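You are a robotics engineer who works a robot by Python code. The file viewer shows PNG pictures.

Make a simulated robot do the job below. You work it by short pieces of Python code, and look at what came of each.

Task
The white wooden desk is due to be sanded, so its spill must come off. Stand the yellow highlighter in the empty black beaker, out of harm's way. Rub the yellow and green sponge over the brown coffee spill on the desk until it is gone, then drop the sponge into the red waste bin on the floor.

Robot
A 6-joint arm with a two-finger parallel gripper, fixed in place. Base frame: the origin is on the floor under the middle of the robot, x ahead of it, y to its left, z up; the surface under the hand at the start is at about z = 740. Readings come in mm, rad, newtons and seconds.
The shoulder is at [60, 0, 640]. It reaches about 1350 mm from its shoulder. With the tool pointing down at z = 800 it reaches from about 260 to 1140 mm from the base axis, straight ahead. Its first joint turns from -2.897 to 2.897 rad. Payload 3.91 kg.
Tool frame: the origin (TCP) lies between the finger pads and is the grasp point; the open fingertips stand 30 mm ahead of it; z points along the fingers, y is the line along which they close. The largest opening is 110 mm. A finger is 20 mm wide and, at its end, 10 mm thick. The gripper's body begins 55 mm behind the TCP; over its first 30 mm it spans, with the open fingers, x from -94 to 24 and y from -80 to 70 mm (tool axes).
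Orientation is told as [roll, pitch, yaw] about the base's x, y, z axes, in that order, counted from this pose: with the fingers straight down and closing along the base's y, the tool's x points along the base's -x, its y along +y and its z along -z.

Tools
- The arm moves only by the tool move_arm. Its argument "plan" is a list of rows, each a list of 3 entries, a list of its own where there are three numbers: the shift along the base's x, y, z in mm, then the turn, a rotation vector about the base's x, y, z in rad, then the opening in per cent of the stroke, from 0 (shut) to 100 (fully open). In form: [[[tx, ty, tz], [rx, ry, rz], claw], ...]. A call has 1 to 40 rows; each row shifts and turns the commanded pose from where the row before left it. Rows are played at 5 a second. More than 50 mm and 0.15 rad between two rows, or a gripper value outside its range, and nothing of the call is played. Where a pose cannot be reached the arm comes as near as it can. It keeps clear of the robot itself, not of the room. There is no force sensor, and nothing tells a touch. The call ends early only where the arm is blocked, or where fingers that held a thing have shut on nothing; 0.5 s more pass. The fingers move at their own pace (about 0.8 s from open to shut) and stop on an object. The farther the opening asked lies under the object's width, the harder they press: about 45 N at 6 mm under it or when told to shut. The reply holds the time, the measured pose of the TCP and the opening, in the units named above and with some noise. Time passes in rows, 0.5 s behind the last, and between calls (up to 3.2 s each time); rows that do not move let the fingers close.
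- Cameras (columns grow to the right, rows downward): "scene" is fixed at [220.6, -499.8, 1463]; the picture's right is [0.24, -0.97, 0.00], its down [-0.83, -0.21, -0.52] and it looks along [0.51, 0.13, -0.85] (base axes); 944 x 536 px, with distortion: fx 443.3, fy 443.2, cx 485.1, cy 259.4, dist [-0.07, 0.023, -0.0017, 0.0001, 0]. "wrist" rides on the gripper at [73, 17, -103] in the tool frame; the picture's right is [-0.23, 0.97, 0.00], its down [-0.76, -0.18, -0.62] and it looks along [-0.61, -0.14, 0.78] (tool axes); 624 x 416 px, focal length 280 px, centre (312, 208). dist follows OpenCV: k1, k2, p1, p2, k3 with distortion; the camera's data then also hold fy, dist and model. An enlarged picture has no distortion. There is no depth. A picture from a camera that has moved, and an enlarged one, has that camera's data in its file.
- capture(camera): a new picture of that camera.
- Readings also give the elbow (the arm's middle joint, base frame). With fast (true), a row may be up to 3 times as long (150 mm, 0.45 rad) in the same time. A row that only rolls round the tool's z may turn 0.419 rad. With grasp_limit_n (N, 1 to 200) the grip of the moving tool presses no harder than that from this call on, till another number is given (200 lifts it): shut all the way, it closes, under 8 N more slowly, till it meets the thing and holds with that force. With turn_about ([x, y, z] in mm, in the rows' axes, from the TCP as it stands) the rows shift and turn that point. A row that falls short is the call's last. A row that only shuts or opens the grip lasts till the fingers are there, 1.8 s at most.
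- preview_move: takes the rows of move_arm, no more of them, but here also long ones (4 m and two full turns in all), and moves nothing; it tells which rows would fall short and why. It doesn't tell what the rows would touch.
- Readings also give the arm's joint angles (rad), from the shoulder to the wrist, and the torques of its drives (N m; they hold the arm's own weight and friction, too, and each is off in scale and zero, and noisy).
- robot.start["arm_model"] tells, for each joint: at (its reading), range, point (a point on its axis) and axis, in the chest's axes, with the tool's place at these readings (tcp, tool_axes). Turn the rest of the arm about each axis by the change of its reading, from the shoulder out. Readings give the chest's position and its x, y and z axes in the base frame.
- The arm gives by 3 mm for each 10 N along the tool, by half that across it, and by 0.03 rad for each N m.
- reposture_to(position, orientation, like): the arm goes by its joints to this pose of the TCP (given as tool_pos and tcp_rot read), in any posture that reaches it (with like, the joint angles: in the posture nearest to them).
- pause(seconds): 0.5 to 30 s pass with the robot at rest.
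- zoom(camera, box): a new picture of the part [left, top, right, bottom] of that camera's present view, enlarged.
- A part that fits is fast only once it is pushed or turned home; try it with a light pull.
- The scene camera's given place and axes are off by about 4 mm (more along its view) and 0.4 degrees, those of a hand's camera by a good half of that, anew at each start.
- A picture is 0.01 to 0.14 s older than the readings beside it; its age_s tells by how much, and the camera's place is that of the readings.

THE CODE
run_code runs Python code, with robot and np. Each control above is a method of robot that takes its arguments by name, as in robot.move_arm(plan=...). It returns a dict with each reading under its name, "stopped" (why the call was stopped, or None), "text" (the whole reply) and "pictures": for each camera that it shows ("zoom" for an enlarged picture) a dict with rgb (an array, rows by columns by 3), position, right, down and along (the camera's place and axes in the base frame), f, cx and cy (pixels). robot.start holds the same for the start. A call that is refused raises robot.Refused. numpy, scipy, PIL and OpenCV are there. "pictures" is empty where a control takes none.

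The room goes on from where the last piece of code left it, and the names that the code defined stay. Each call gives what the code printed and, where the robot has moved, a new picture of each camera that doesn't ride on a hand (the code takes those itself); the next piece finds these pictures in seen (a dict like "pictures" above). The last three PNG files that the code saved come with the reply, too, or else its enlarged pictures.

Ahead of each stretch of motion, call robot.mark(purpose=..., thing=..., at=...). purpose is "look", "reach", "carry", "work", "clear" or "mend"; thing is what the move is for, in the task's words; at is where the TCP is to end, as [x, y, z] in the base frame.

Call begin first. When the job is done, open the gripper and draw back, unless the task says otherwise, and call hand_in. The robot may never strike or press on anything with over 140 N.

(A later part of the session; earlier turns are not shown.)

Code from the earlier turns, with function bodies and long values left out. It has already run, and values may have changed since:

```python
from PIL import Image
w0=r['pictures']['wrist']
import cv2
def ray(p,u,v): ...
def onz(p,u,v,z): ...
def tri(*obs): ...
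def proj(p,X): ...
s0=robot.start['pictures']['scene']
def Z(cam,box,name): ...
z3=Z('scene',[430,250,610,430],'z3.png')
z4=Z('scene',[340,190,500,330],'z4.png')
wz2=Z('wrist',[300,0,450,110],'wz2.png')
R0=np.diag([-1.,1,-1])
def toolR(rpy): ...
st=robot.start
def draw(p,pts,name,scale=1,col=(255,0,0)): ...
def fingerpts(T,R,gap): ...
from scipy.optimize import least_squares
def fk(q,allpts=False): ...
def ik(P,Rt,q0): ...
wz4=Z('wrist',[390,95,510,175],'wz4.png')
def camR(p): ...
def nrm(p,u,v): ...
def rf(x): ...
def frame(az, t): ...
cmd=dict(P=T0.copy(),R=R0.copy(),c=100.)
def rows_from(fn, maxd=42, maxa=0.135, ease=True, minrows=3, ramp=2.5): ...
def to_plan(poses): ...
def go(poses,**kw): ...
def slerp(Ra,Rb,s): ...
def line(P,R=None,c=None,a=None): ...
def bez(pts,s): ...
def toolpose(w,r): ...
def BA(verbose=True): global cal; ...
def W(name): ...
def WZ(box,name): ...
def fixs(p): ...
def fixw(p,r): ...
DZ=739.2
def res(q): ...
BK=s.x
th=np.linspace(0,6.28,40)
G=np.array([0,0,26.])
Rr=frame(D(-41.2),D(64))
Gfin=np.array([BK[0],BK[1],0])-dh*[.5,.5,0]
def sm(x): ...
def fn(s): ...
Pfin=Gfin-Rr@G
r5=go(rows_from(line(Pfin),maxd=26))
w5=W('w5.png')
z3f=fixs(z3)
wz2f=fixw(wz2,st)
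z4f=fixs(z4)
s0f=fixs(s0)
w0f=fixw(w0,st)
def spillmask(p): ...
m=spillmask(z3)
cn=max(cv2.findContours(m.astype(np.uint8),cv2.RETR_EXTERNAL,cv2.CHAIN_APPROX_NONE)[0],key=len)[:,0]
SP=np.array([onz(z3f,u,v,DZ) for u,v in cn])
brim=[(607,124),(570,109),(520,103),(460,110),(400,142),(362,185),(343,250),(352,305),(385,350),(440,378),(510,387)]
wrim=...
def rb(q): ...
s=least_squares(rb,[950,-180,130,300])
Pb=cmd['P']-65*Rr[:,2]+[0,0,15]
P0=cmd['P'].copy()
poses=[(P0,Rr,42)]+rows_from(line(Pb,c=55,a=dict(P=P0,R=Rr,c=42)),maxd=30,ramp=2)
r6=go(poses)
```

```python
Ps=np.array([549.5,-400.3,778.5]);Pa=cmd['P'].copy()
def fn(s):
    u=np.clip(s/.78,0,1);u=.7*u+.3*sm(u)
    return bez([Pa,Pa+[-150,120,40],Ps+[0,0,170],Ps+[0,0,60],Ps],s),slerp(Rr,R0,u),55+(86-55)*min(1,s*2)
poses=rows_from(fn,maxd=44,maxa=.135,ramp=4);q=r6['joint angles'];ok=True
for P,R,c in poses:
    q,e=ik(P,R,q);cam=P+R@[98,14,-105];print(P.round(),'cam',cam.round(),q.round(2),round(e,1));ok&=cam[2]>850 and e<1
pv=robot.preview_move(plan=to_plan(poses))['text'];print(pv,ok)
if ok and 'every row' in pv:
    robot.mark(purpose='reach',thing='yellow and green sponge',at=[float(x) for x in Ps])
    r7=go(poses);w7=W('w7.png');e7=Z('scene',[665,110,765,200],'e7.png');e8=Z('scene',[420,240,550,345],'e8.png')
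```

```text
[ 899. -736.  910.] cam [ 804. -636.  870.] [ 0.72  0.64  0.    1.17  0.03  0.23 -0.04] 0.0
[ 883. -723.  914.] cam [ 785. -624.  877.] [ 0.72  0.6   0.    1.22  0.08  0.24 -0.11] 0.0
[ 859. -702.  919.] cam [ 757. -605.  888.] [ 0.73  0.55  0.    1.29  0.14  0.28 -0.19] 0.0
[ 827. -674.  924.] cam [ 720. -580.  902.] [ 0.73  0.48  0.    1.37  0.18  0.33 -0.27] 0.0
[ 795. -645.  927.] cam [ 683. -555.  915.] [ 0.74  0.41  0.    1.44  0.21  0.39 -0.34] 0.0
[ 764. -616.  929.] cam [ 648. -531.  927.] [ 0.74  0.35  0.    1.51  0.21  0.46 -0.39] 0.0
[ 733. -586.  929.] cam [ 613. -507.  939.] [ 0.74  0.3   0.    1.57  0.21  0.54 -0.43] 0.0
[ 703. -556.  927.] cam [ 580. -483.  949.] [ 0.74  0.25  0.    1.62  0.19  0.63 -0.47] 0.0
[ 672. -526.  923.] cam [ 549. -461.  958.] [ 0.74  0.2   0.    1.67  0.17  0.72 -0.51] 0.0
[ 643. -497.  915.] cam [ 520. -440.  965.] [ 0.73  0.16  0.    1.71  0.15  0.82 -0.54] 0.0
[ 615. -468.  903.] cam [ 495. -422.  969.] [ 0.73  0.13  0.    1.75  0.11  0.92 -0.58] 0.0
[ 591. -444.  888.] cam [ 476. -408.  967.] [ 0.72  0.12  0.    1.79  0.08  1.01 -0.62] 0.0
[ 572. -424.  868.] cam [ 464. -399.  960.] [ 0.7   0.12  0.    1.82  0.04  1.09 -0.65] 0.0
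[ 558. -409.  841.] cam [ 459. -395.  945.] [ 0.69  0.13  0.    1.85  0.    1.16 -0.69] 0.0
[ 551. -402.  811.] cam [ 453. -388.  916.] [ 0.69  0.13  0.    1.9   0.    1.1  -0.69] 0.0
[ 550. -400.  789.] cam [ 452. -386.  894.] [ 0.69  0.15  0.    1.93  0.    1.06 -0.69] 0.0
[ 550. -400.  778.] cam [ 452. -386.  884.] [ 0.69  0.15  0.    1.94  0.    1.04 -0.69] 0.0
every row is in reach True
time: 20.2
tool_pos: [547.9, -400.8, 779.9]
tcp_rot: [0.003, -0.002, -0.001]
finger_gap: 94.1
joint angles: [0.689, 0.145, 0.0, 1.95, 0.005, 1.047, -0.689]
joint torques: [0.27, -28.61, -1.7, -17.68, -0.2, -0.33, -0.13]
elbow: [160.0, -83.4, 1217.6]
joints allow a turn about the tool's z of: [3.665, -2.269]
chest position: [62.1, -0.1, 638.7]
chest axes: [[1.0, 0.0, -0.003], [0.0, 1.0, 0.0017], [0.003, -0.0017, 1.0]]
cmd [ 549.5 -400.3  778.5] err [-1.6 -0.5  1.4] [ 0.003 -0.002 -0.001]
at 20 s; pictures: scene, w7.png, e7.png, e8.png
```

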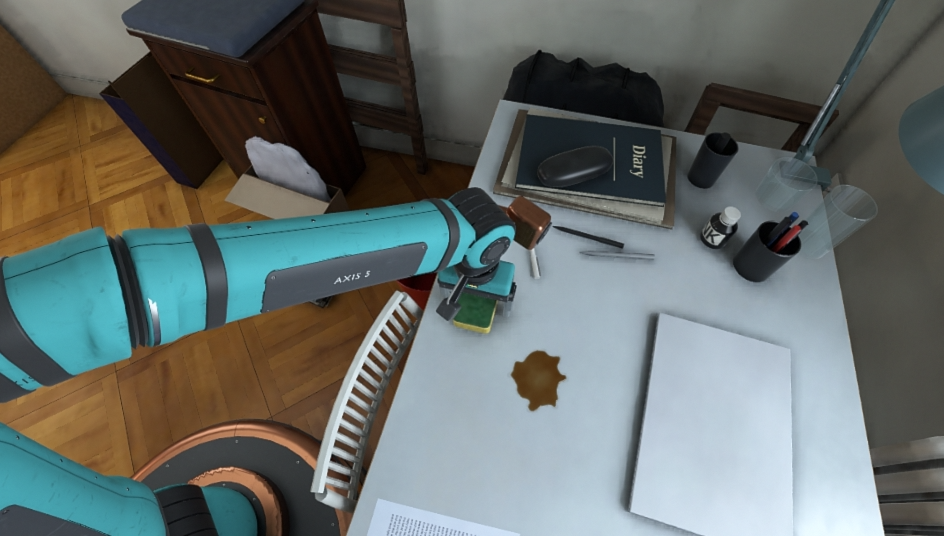

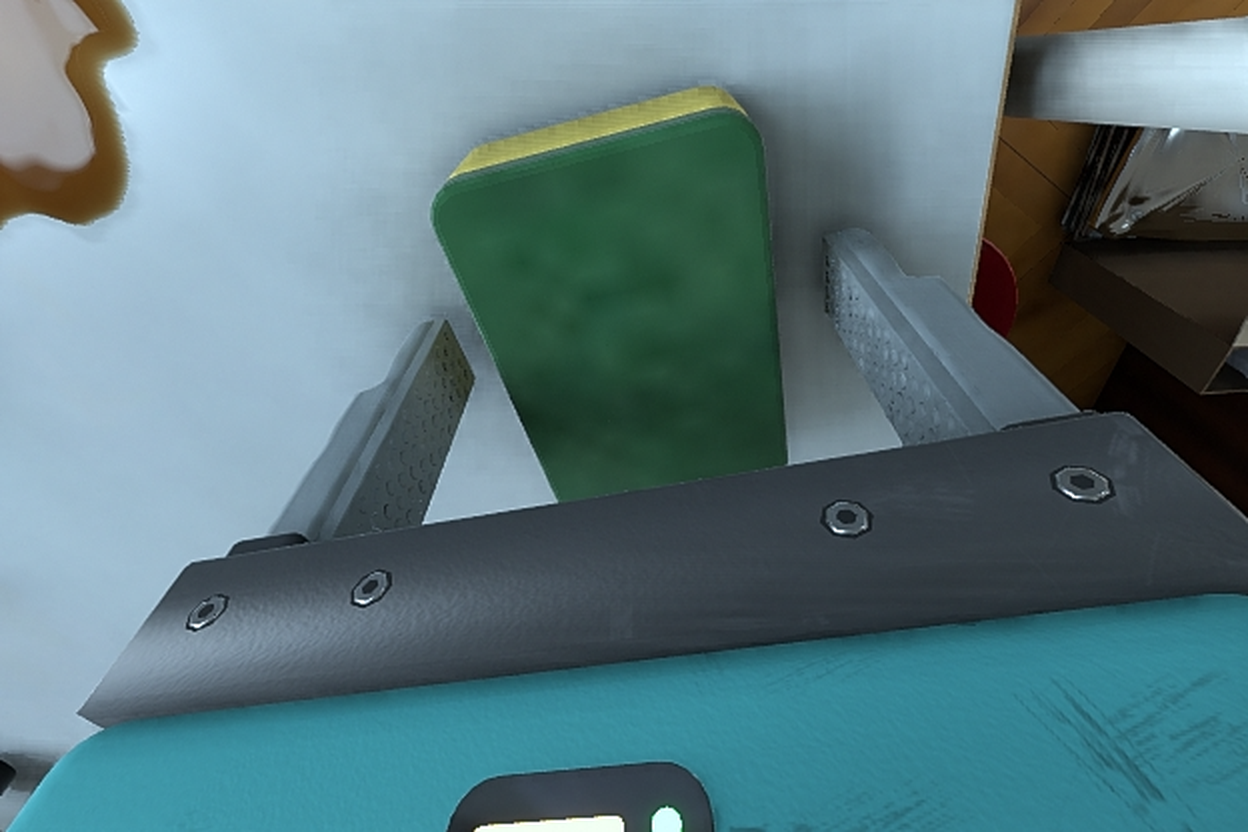

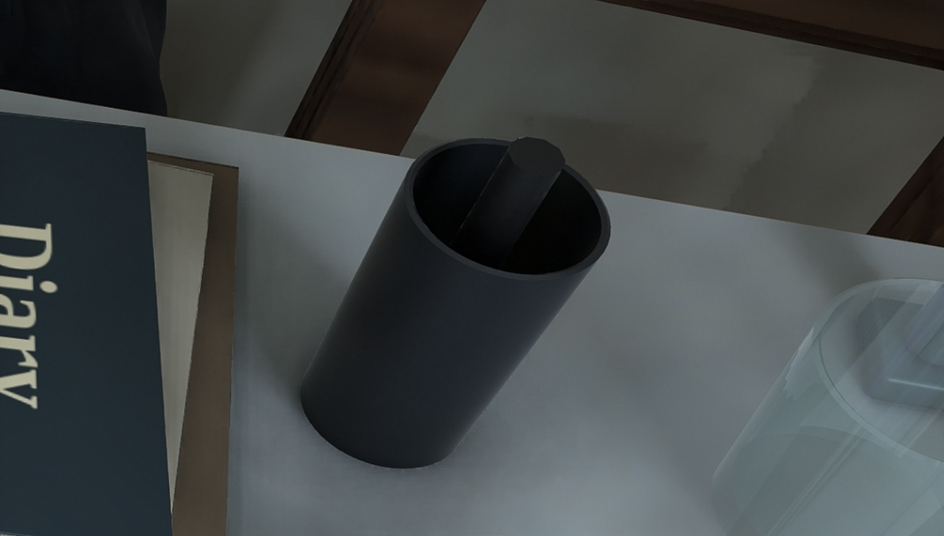

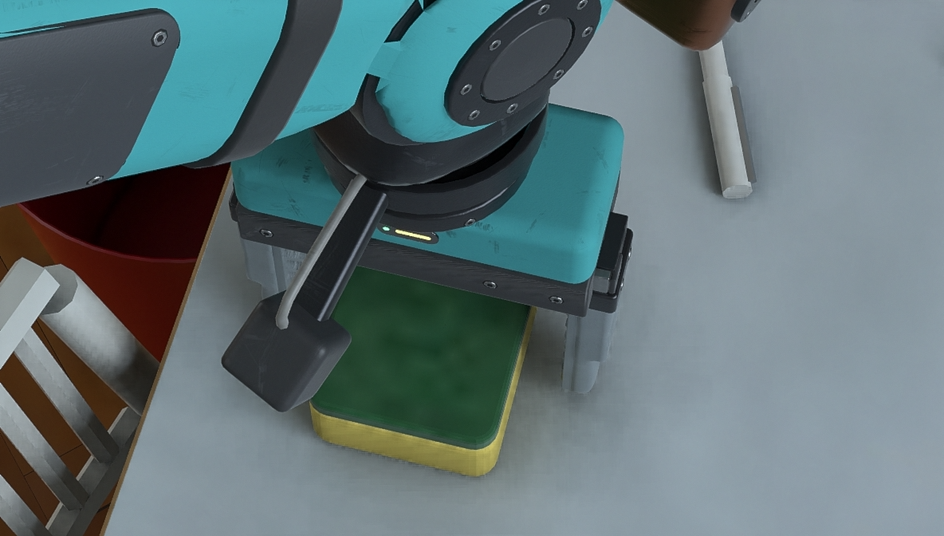

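```python
r8=go([(cmd['P'].copy(),R0,0)],grasp_limit_n=30)
w8=W('w8.png');e9=Z('scene',[420,240,550,345],'e9.png');print(toolpose(w7,r7)[0],toolpose(w8,r8)[0])
```

```text
time: 23.9
tool_pos: [548.0, -399.5, 780.6]
tcp_rot: [0.005, 0.0, -0.001]
finger_gap: 23.0
joint angles: [0.689, 0.143, 0.0, 1.946, 0.005, 1.051, -0.689]
joint torques: [1.09, -26.79, -1.22, -16.28, -0.21, -0.1, -0.31]
elbow: [160.0, -83.4, 1217.6]
joints allow a turn about the tool's z of: [3.665, -2.269]
chest position: [62.0, 0.0, 638.7]
chest axes: [[1.0, 0.0, -0.0029], [0.0, 1.0, 0.0016], [0.0029, -0.0016, 1.0]]
cmd [ 549.5 -400.3  778.5] err [-1.5  0.8  2.1] [ 0.005 -0.    -0.001]
[ 548.067 -400.489  779.481] [ 548.165 -400.215  779.246]
at 24 s; pictures: scene, w8.png, e9.png
```

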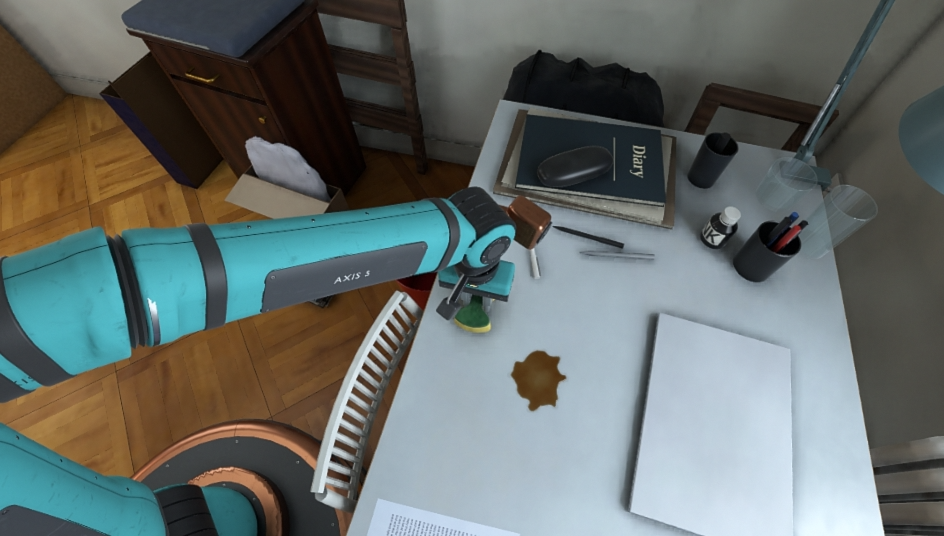

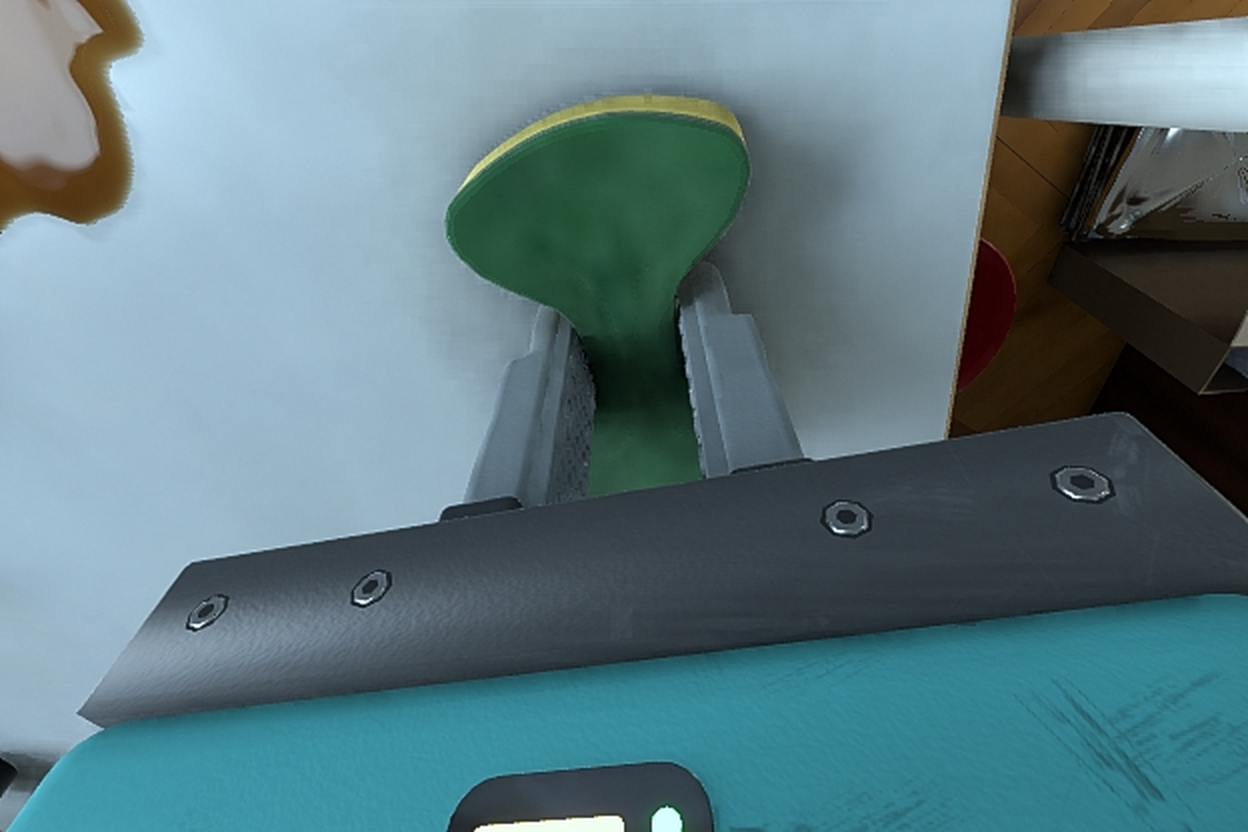

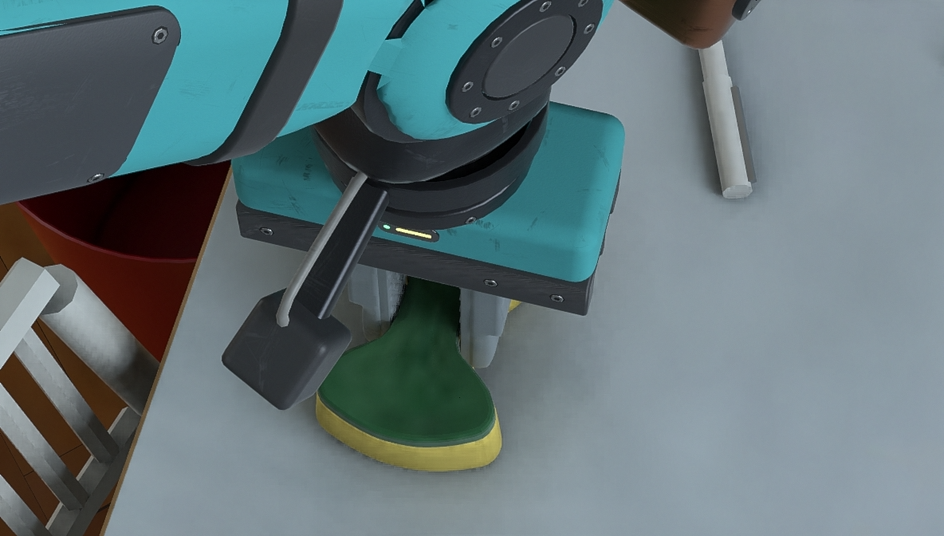

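```python
cmd['P']=np.array([548.2,-400.3,779.2]);Pa=cmd['P'].copy()
Pw=np.array([472,-452,774.5])
robot.mark(purpose='carry',thing='yellow and green sponge',at=[float(x) for x in Pw])
r9=go(rows_from(lambda s:(bez([Pa,Pa+[0,0,28],Pw+[0,0,32],Pw],s),R0,0),maxd=24))
w9=W('w9.png');e10=Z('scene',[450,290,600,430],'e10.png');print(toolpose(w9,r9)[0])
```

```text
time: 26.5
tool_pos: [472.4, -453.0, 776.3]
tcp_rot: [0.002, 0.005, 0.0]
finger_gap: 34.5
joint angles: [0.833, 0.119, 0.0, 1.986, 0.0, 1.037, -0.833]
joint torques: [2.16, -22.92, -0.52, -12.73, -0.26, -0.15, -0.23]
elbow: [139.6, -86.6, 1222.8]
joints allow a turn about the tool's z of: [3.84, -2.094]
chest position: [61.7, 0.1, 638.7]
chest axes: [[1.0, 0.0, -0.0024], [0.0001, 1.0, 0.0015], [0.0024, -0.0015, 1.0]]
cmd [ 472.  -452.   774.5] err [ 0.4 -1.   1.8] [ 0.002  0.005 -0.   ]
[ 472.683 -453.801  775.732]
at 26 s; pictures: scene, w9.png, e10.png
```

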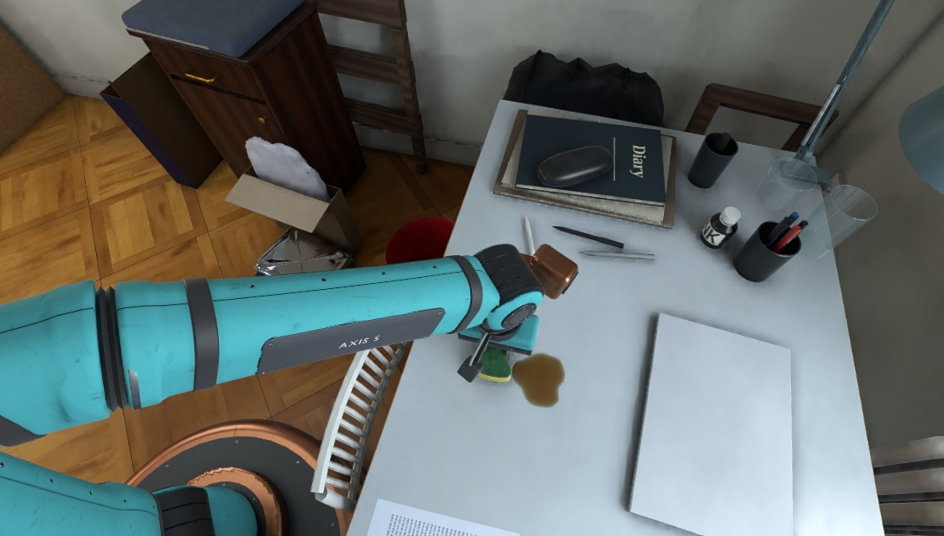

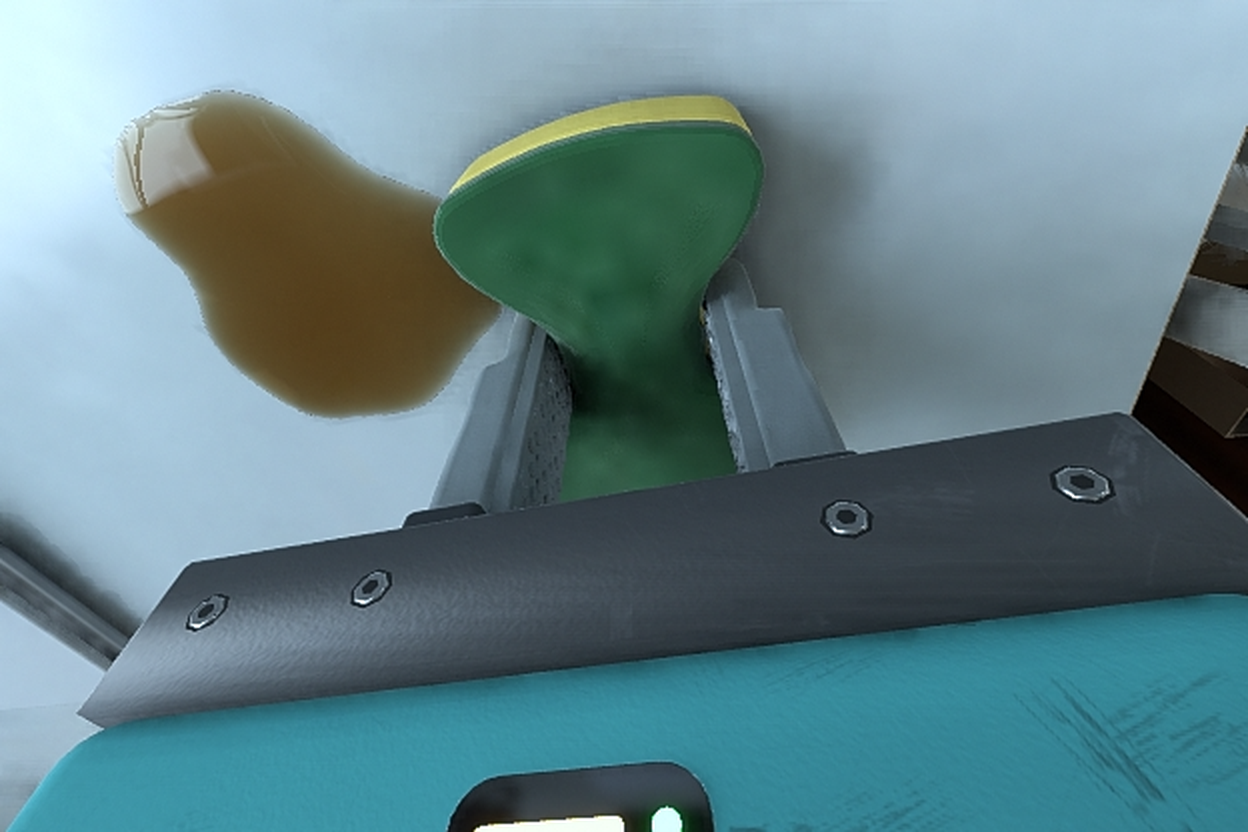

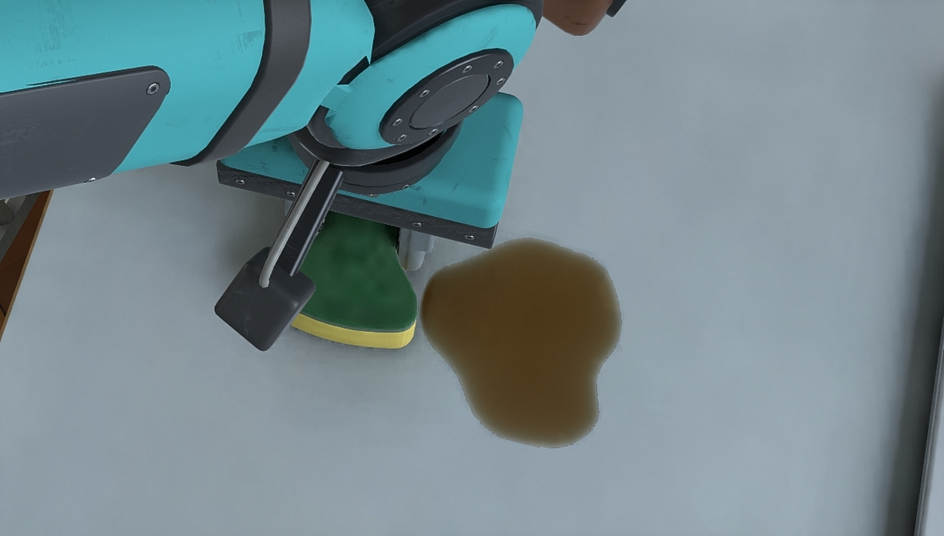

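```python
def path(pts,rad=18):
    # polyline with rounded corners, parametrised by length
    pts=[np.array(p,float) for p in pts];out=[pts[0]]
    for a,b,c in zip(pts,pts[1:],pts[2:]):
        ra=min(rad,np.linalg.norm(a-b)/2);rc=min(rad,np.linalg.norm(c-b)/2)
        p=b+(a-b)/np.linalg.norm(a-b)*ra;q=b+(c-b)/np.linalg.norm(c-b)*rc
        out+=[bez([p,b,q],s) for s in np.linspace(0,1,12)]
    out.append(pts[-1]);out=np.array(out);L=np.r_[0,np.cumsum(np.linalg.norm(np.diff(out,axis=0),axis=1)+1e-9)]
    return lambda s:np.array([np.interp(s*L[-1],L,out[:,i]) for i in range(3)])
zw=774.5
pf=path([cmd['P'],[468,-600,zw],[422,-600,zw],[422,-445,zw]],23)
robot.mark(purpose='work',thing='brown coffee spill',at=[422,-445,zw])
r10=go(rows_from(lambda s:(pf(s),R0,0),maxd=18))
w10=W('w10.png');e11=Z('scene',[470,310,630,450],'e11.png');print(toolpose(w10,r10)[0])
```

```text
time: 31.2
tool_pos: [423.4, -447.5, 776.5]
tcp_rot: [-0.006, 0.005, 0.002]
finger_gap: 22.2
joint angles: [0.888, 0.061, 0.0, 2.056, -0.007, 1.019, -0.885]
joint torques: [-1.58, -19.08, -1.0, -11.28, 0.68, 0.97, -0.2]
elbow: [110.1, -65.6, 1228.3]
joints allow a turn about the tool's z of: [3.84, -2.094]
chest position: [61.6, -1.4, 638.9]
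chest axes: [[1.0, -0.0001, -0.002], [0.0001, 1.0, 0.0017], [0.002, -0.0017, 1.0]]
cmd [ 422.  -445.   774.5] err [ 1.4 -2.5  2. ] [-0.006  0.005  0.002]
[ 423.105 -447.865  774.557]
at 31 s; pictures: scene, w10.png, e11.png
```

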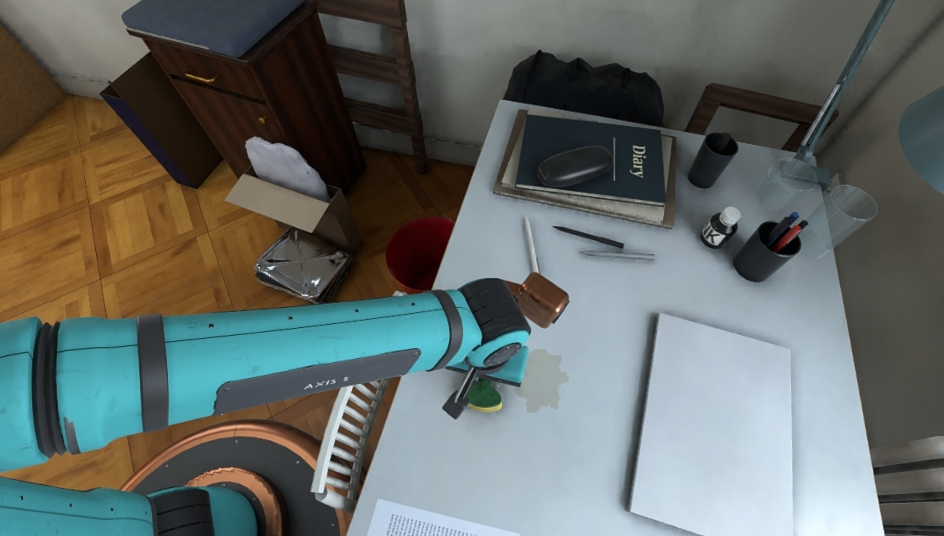

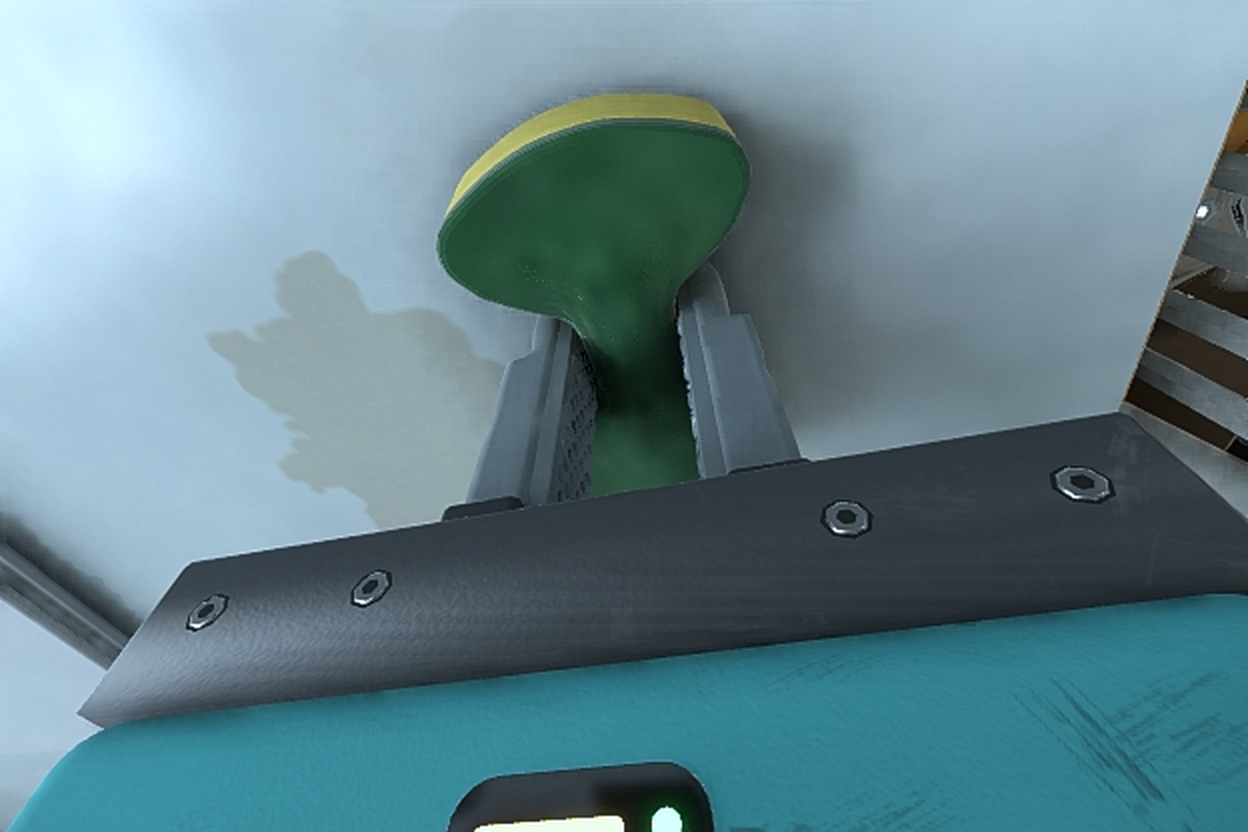

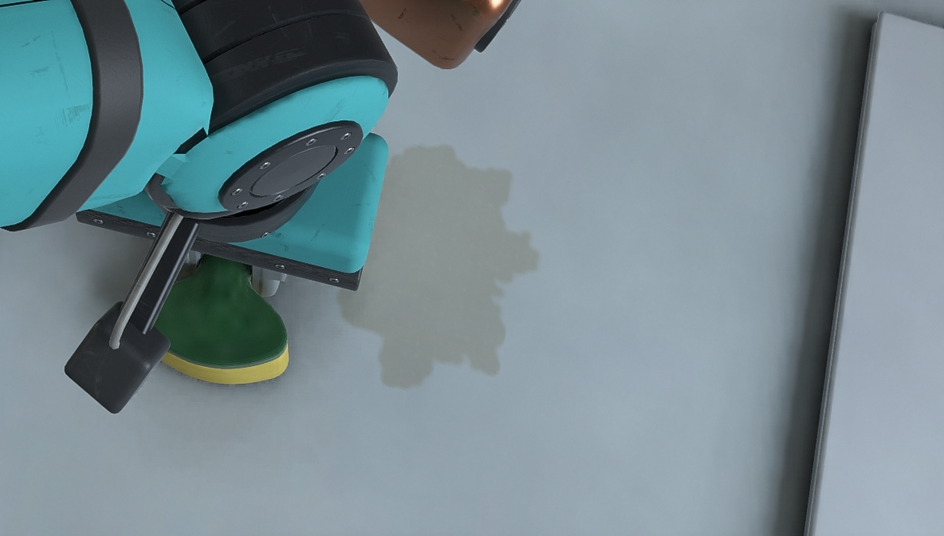

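```python
zw=774.0
pf=path([cmd['P'],[424,-592,zw],[432,-470,zw],[442,-592,zw],[452,-470,zw],[464,-592,zw],[470,-440,zw]],10)
poses=rows_from(lambda s:(pf(s),R0,0),maxd=26);print(len(poses))
robot.mark(purpose='work',thing='brown coffee spill',at=[470,-440,zw])
r11=go(poses)
w11=W('w11.png');e12=Z('scene',[470,310,630,450],'e12.png');print(toolpose(w11,r11)[0])
```

```text
30
time: 37.6
tool_pos: [468.8, -442.7, 775.2]
tcp_rot: [-0.008, 0.002, 0.001]
finger_gap: 22.2
joint angles: [0.824, 0.103, 0.0, 2.009, -0.007, 1.023, -0.82]
joint torques: [-2.12, -21.47, -1.3, -10.94, 0.74, 0.77, -0.11]
elbow: [134.4, -74.1, 1225.2]
joints allow a turn about the tool's z of: [3.84, -2.094]
chest position: [61.7, -1.4, 638.9]
chest axes: [[1.0, 0.0, -0.0022], [0.0, 1.0, 0.0017], [0.0022, -0.0017, 1.0]]
cmd [ 470. -440.  774.] err [-1.2 -2.7  1.2] [-0.008  0.002  0.001]
[ 468.979 -443.456  774.642]
at 38 s; pictures: scene, w11.png, e12.png
```

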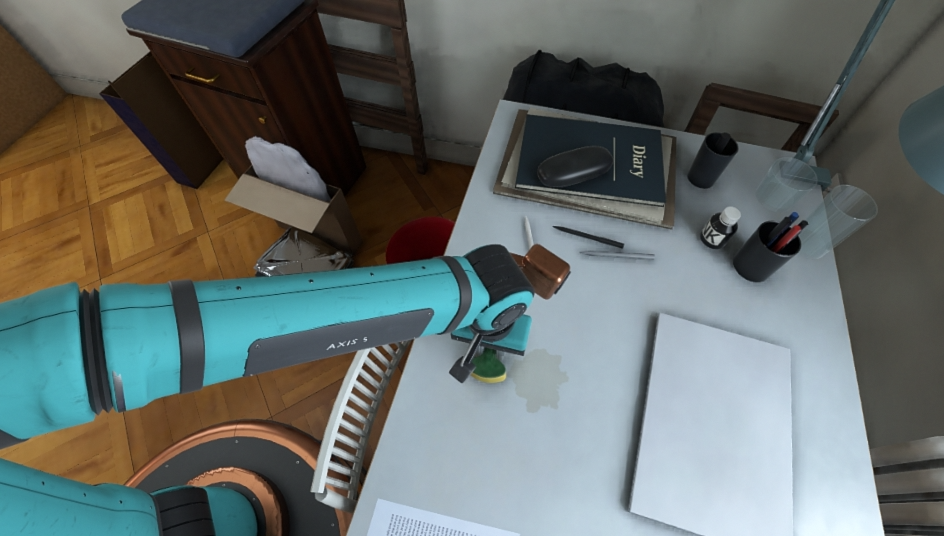

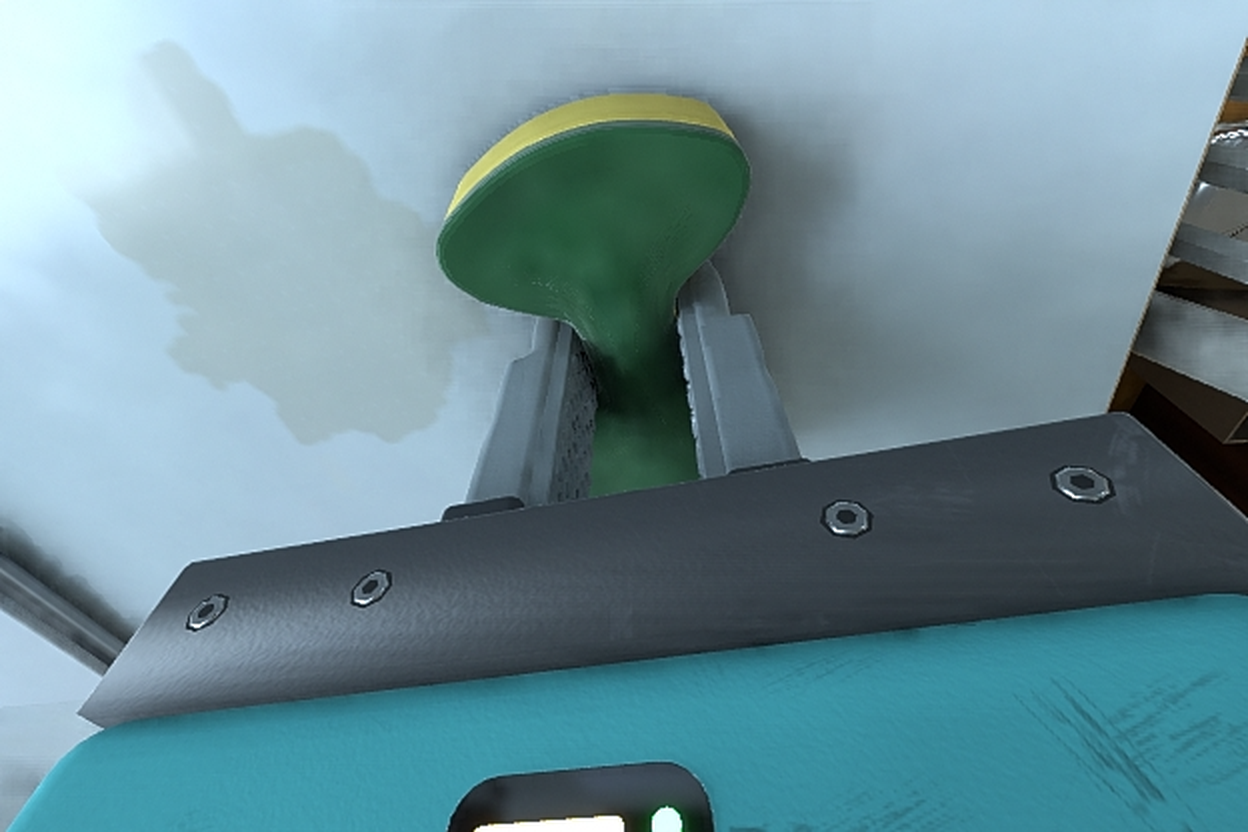

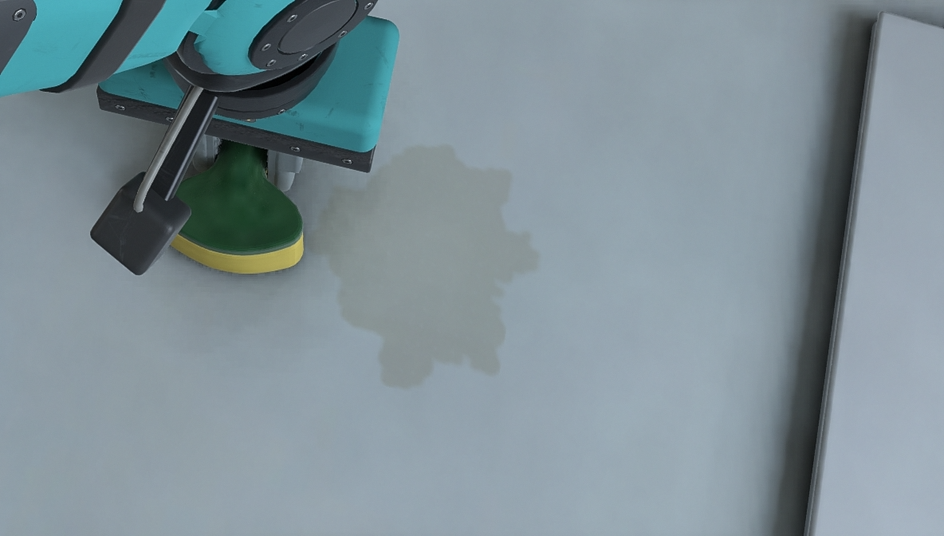

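```python
gx,gy=np.meshgrid(np.arange(540,349,-1.),np.arange(-440,-641,-1.),indexing='ij')
def ortho(p):
    uv=proj(p,np.c_[gx.ravel(),gy.ravel(),np.full(gx.size,DZ)]).reshape(*gx.shape,2).astype(np.float32)
    return cv2.remap(cv2.GaussianBlur(p['rgb'].astype(np.float32),(0,0),1.5),uv[...,0],uv[...,1],cv2.INTER_LINEAR)
msk=np.zeros(gx.shape,np.uint8);cv2.fillPoly(msk,[np.c_[-440-SP[:,1],540-SP[:,0]].round().astype(np.int32)],1)
inner=cv2.erode(msk,np.ones((5,5)))>0;ring=(cv2.dilate(msk,np.ones((35,35)))>0)&~(cv2.dilate(msk,np.ones((17,17)))>0)
def stain(p):
    o=ortho(fixs(p))+1;m=np.log(o[...,0]/o[...,2]);ok=gy<-515
    m=m-np.median(m[ring&ok]);print('stain pct 5/50/95',np.percentile(m[inner&ok],[5,50,95]));return m
def show(ms,name,top=.2):
    Image.fromarray(cv2.resize(cv2.applyColorMap((np.clip(np.hstack(ms)/top*.8+.2,0,1)*255).astype(np.uint8),cv2.COLORMAP_TURBO)[...,::-1],None,fx=3,fy=3)).save(name)
m11,m12=stain(e11),stain(e12);show([m11,m12],'st.png')
```

```text
stain pct 5/50/95 [0.093 0.102 0.109]
stain pct 5/50/95 [0.062 0.069 0.075]
at 38 s; pictures: st.png
```

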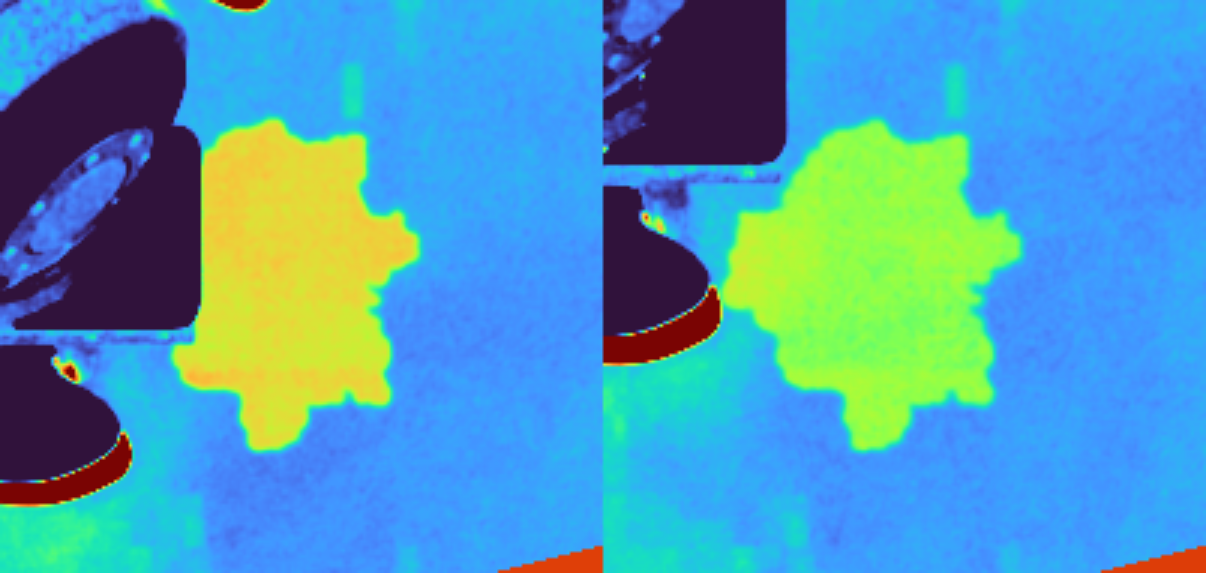

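```python
zw=772.3
xs=[460,455,448,440,434,432,438,446,455]
pts=[cmd['P'],[467,-470,zw]]+[[x,-594 if i%2==0 else -464,zw] for i,x in enumerate(xs)]+[[462,-440,zw]]
pf=path(pts,8)
poses=rows_from(lambda s:(pf(s),R0,0),maxd=35);print(len(poses))
robot.mark(purpose='work',thing='brown coffee spill',at=[462,-440,zw])
r12=go(poses)
w12=W('w12.png');e13=Z('scene',[470,310,630,450],'e13.png');print(toolpose(w12,r12)[0])
m13=stain(e13);show([m12,m13],'st.png',.1)
```

```text
38
time: 45.7
tool_pos: [461.8, -445.2, 775.0]
tcp_rot: [-0.006, 0.004, 0.001]
finger_gap: 22.2
joint angles: [0.833, 0.096, 0.0, 2.018, -0.009, 1.021, -0.829]
joint torques: [-2.12, -21.13, -1.27, -11.44, 0.99, 0.6, -0.19]
elbow: [129.0, -77.7, 1226.0]
joints allow a turn about the tool's z of: [3.84, -2.094]
chest position: [61.6, -1.5, 638.9]
chest axes: [[1.0, -0.0001, -0.0021], [0.0001, 1.0, 0.0018], [0.0021, -0.0018, 1.0]]
cmd [ 462.  -440.   772.3] err [-0.2 -5.2  2.7] [-0.006  0.004  0.001]
[ 462.167 -445.177  773.911]
stain pct 5/50/95 [0.028 0.034 0.04 ]
at 46 s; pictures: scene, w12.png, e13.png, st.png
```

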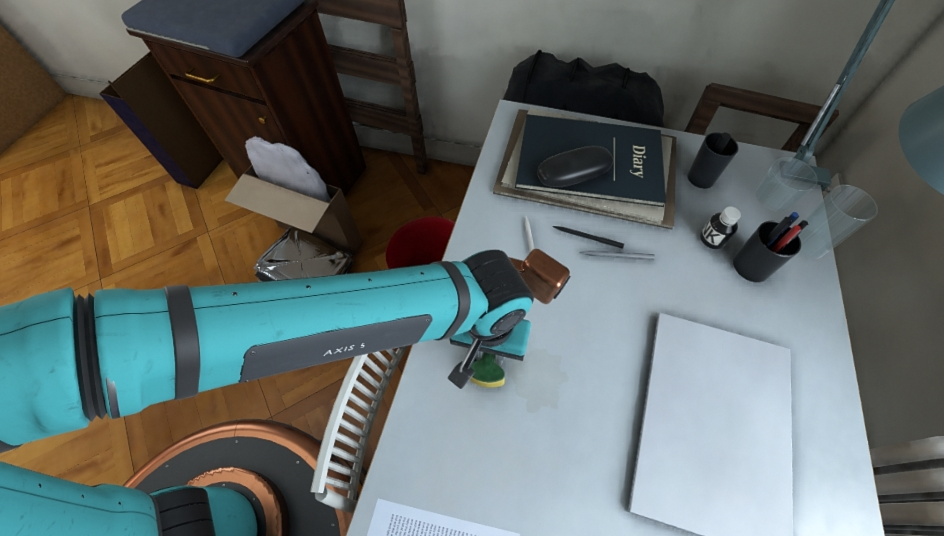

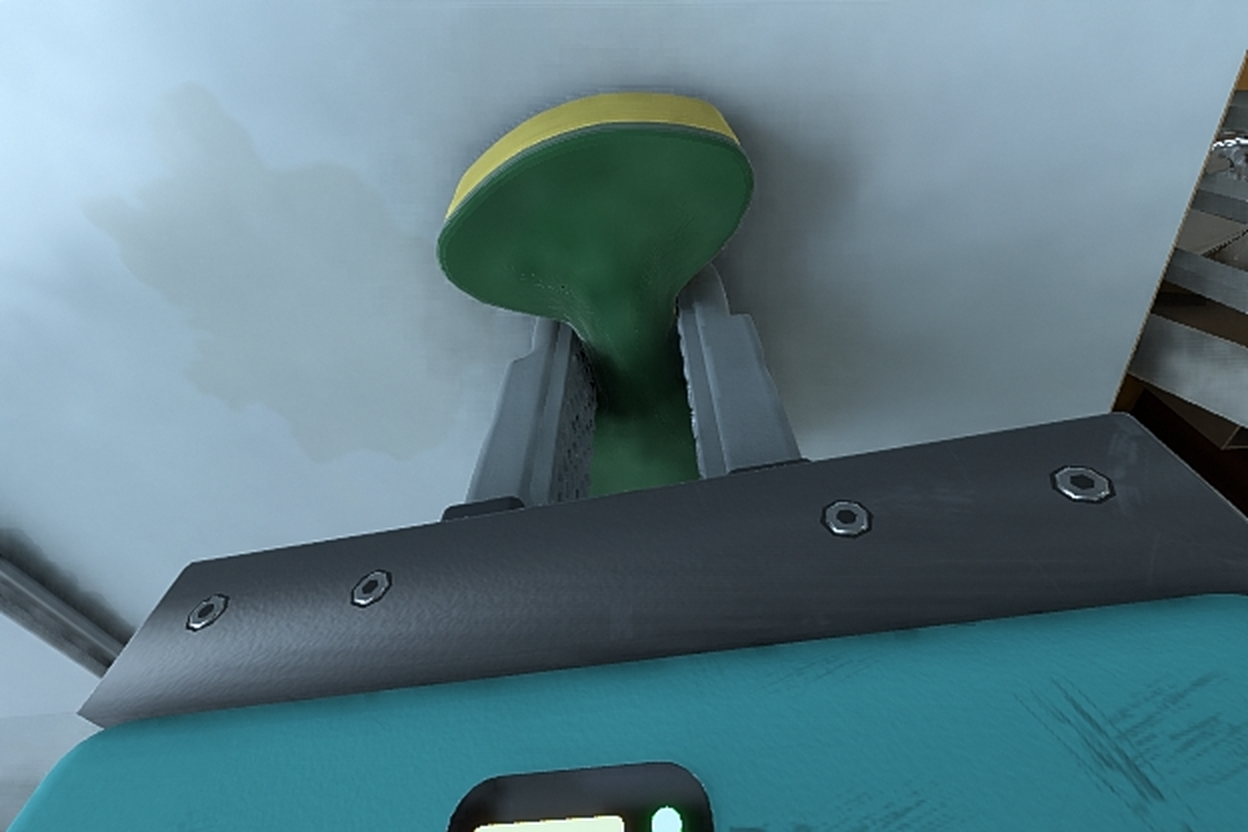

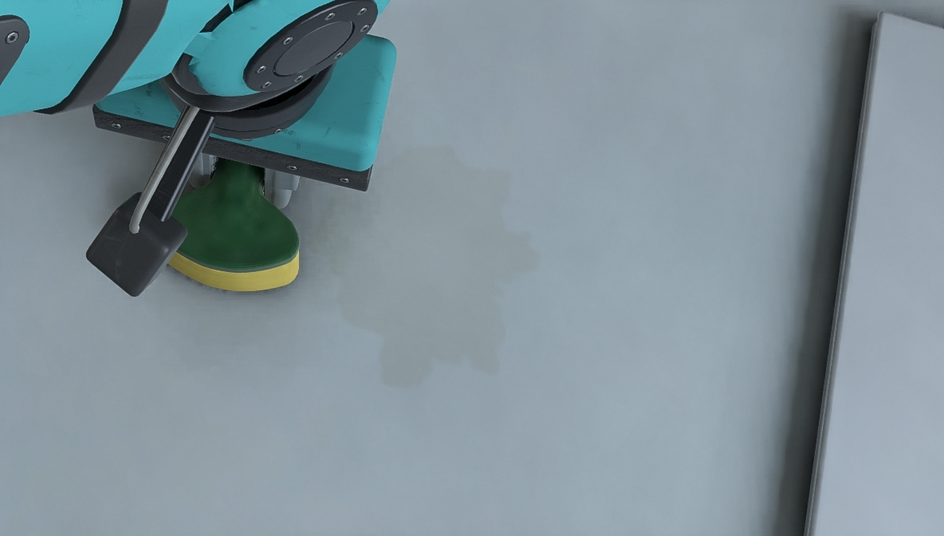

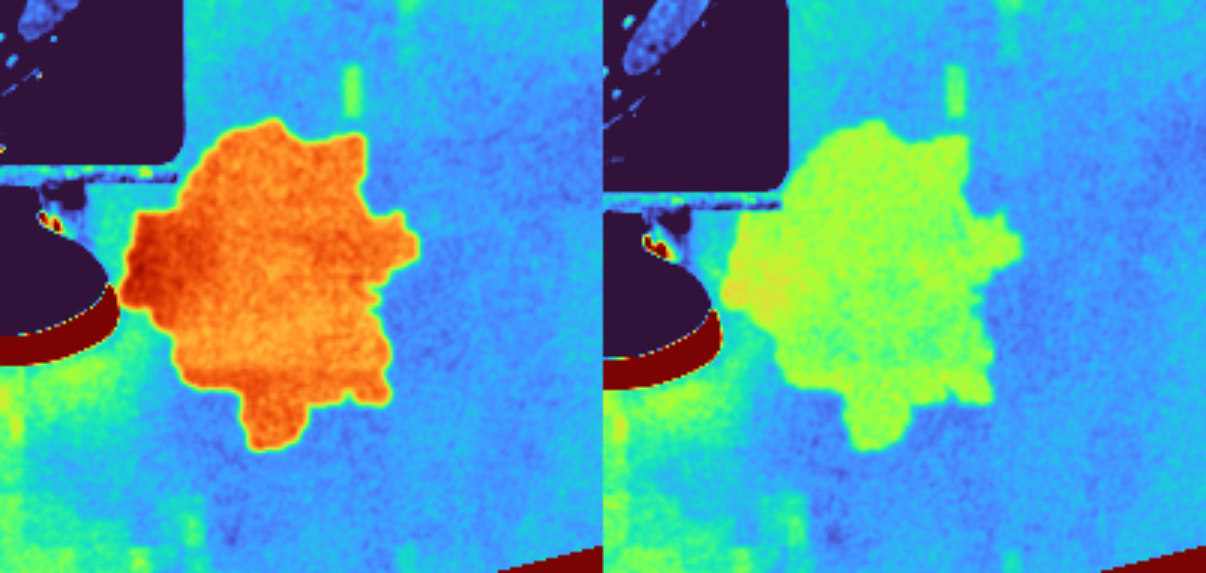

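```python
xs=[458,452,444,436,430,432,440,450,458]
pts=[cmd['P']]+[[x,-594 if i%2==0 else -464,zw] for i,x in enumerate(xs)]+[[466,-436,zw]]
pf=path(pts,8)
poses=rows_from(lambda s:(pf(s),R0,0),maxd=34);print(len(poses))
robot.mark(purpose='work',thing='brown coffee spill',at=[466,-436,zw])
r13=go(poses)
w13=W('w13.png');e14=Z('scene',[470,310,630,450],'e14.png');print(toolpose(w13,r13)[0])
m14=stain(e14);m0=stain(z3);show([m0,m14],'st.png',.06)
```

```text
39
time: 54.1
tool_pos: [465.8, -438.3, 775.3]
tcp_rot: [-0.008, 0.004, 0.001]
finger_gap: 22.2
joint angles: [0.822, 0.094, 0.0, 2.021, -0.009, 1.019, -0.82]
joint torques: [-2.77, -20.85, -1.05, -11.55, 0.77, 0.82, -0.11]
elbow: [128.5, -75.7, 1224.1]
joints allow a turn about the tool's z of: [3.84, -2.094]
chest position: [61.7, -1.5, 638.9]
chest axes: [[1.0, -0.0001, -0.0022], [0.0001, 1.0, 0.0018], [0.0022, -0.0018, 1.0]]
cmd [ 466.  -436.   772.3] err [-0.2 -2.3  3. ] [-0.008  0.004  0.001]
[ 465.403 -439.171  773.994]
stain pct 5/50/95 [0.006 0.011 0.016]
stain pct 5/50/95 [0.999 1.33  1.603]
at 54 s; pictures: scene, w13.png, e14.png, st.png
```

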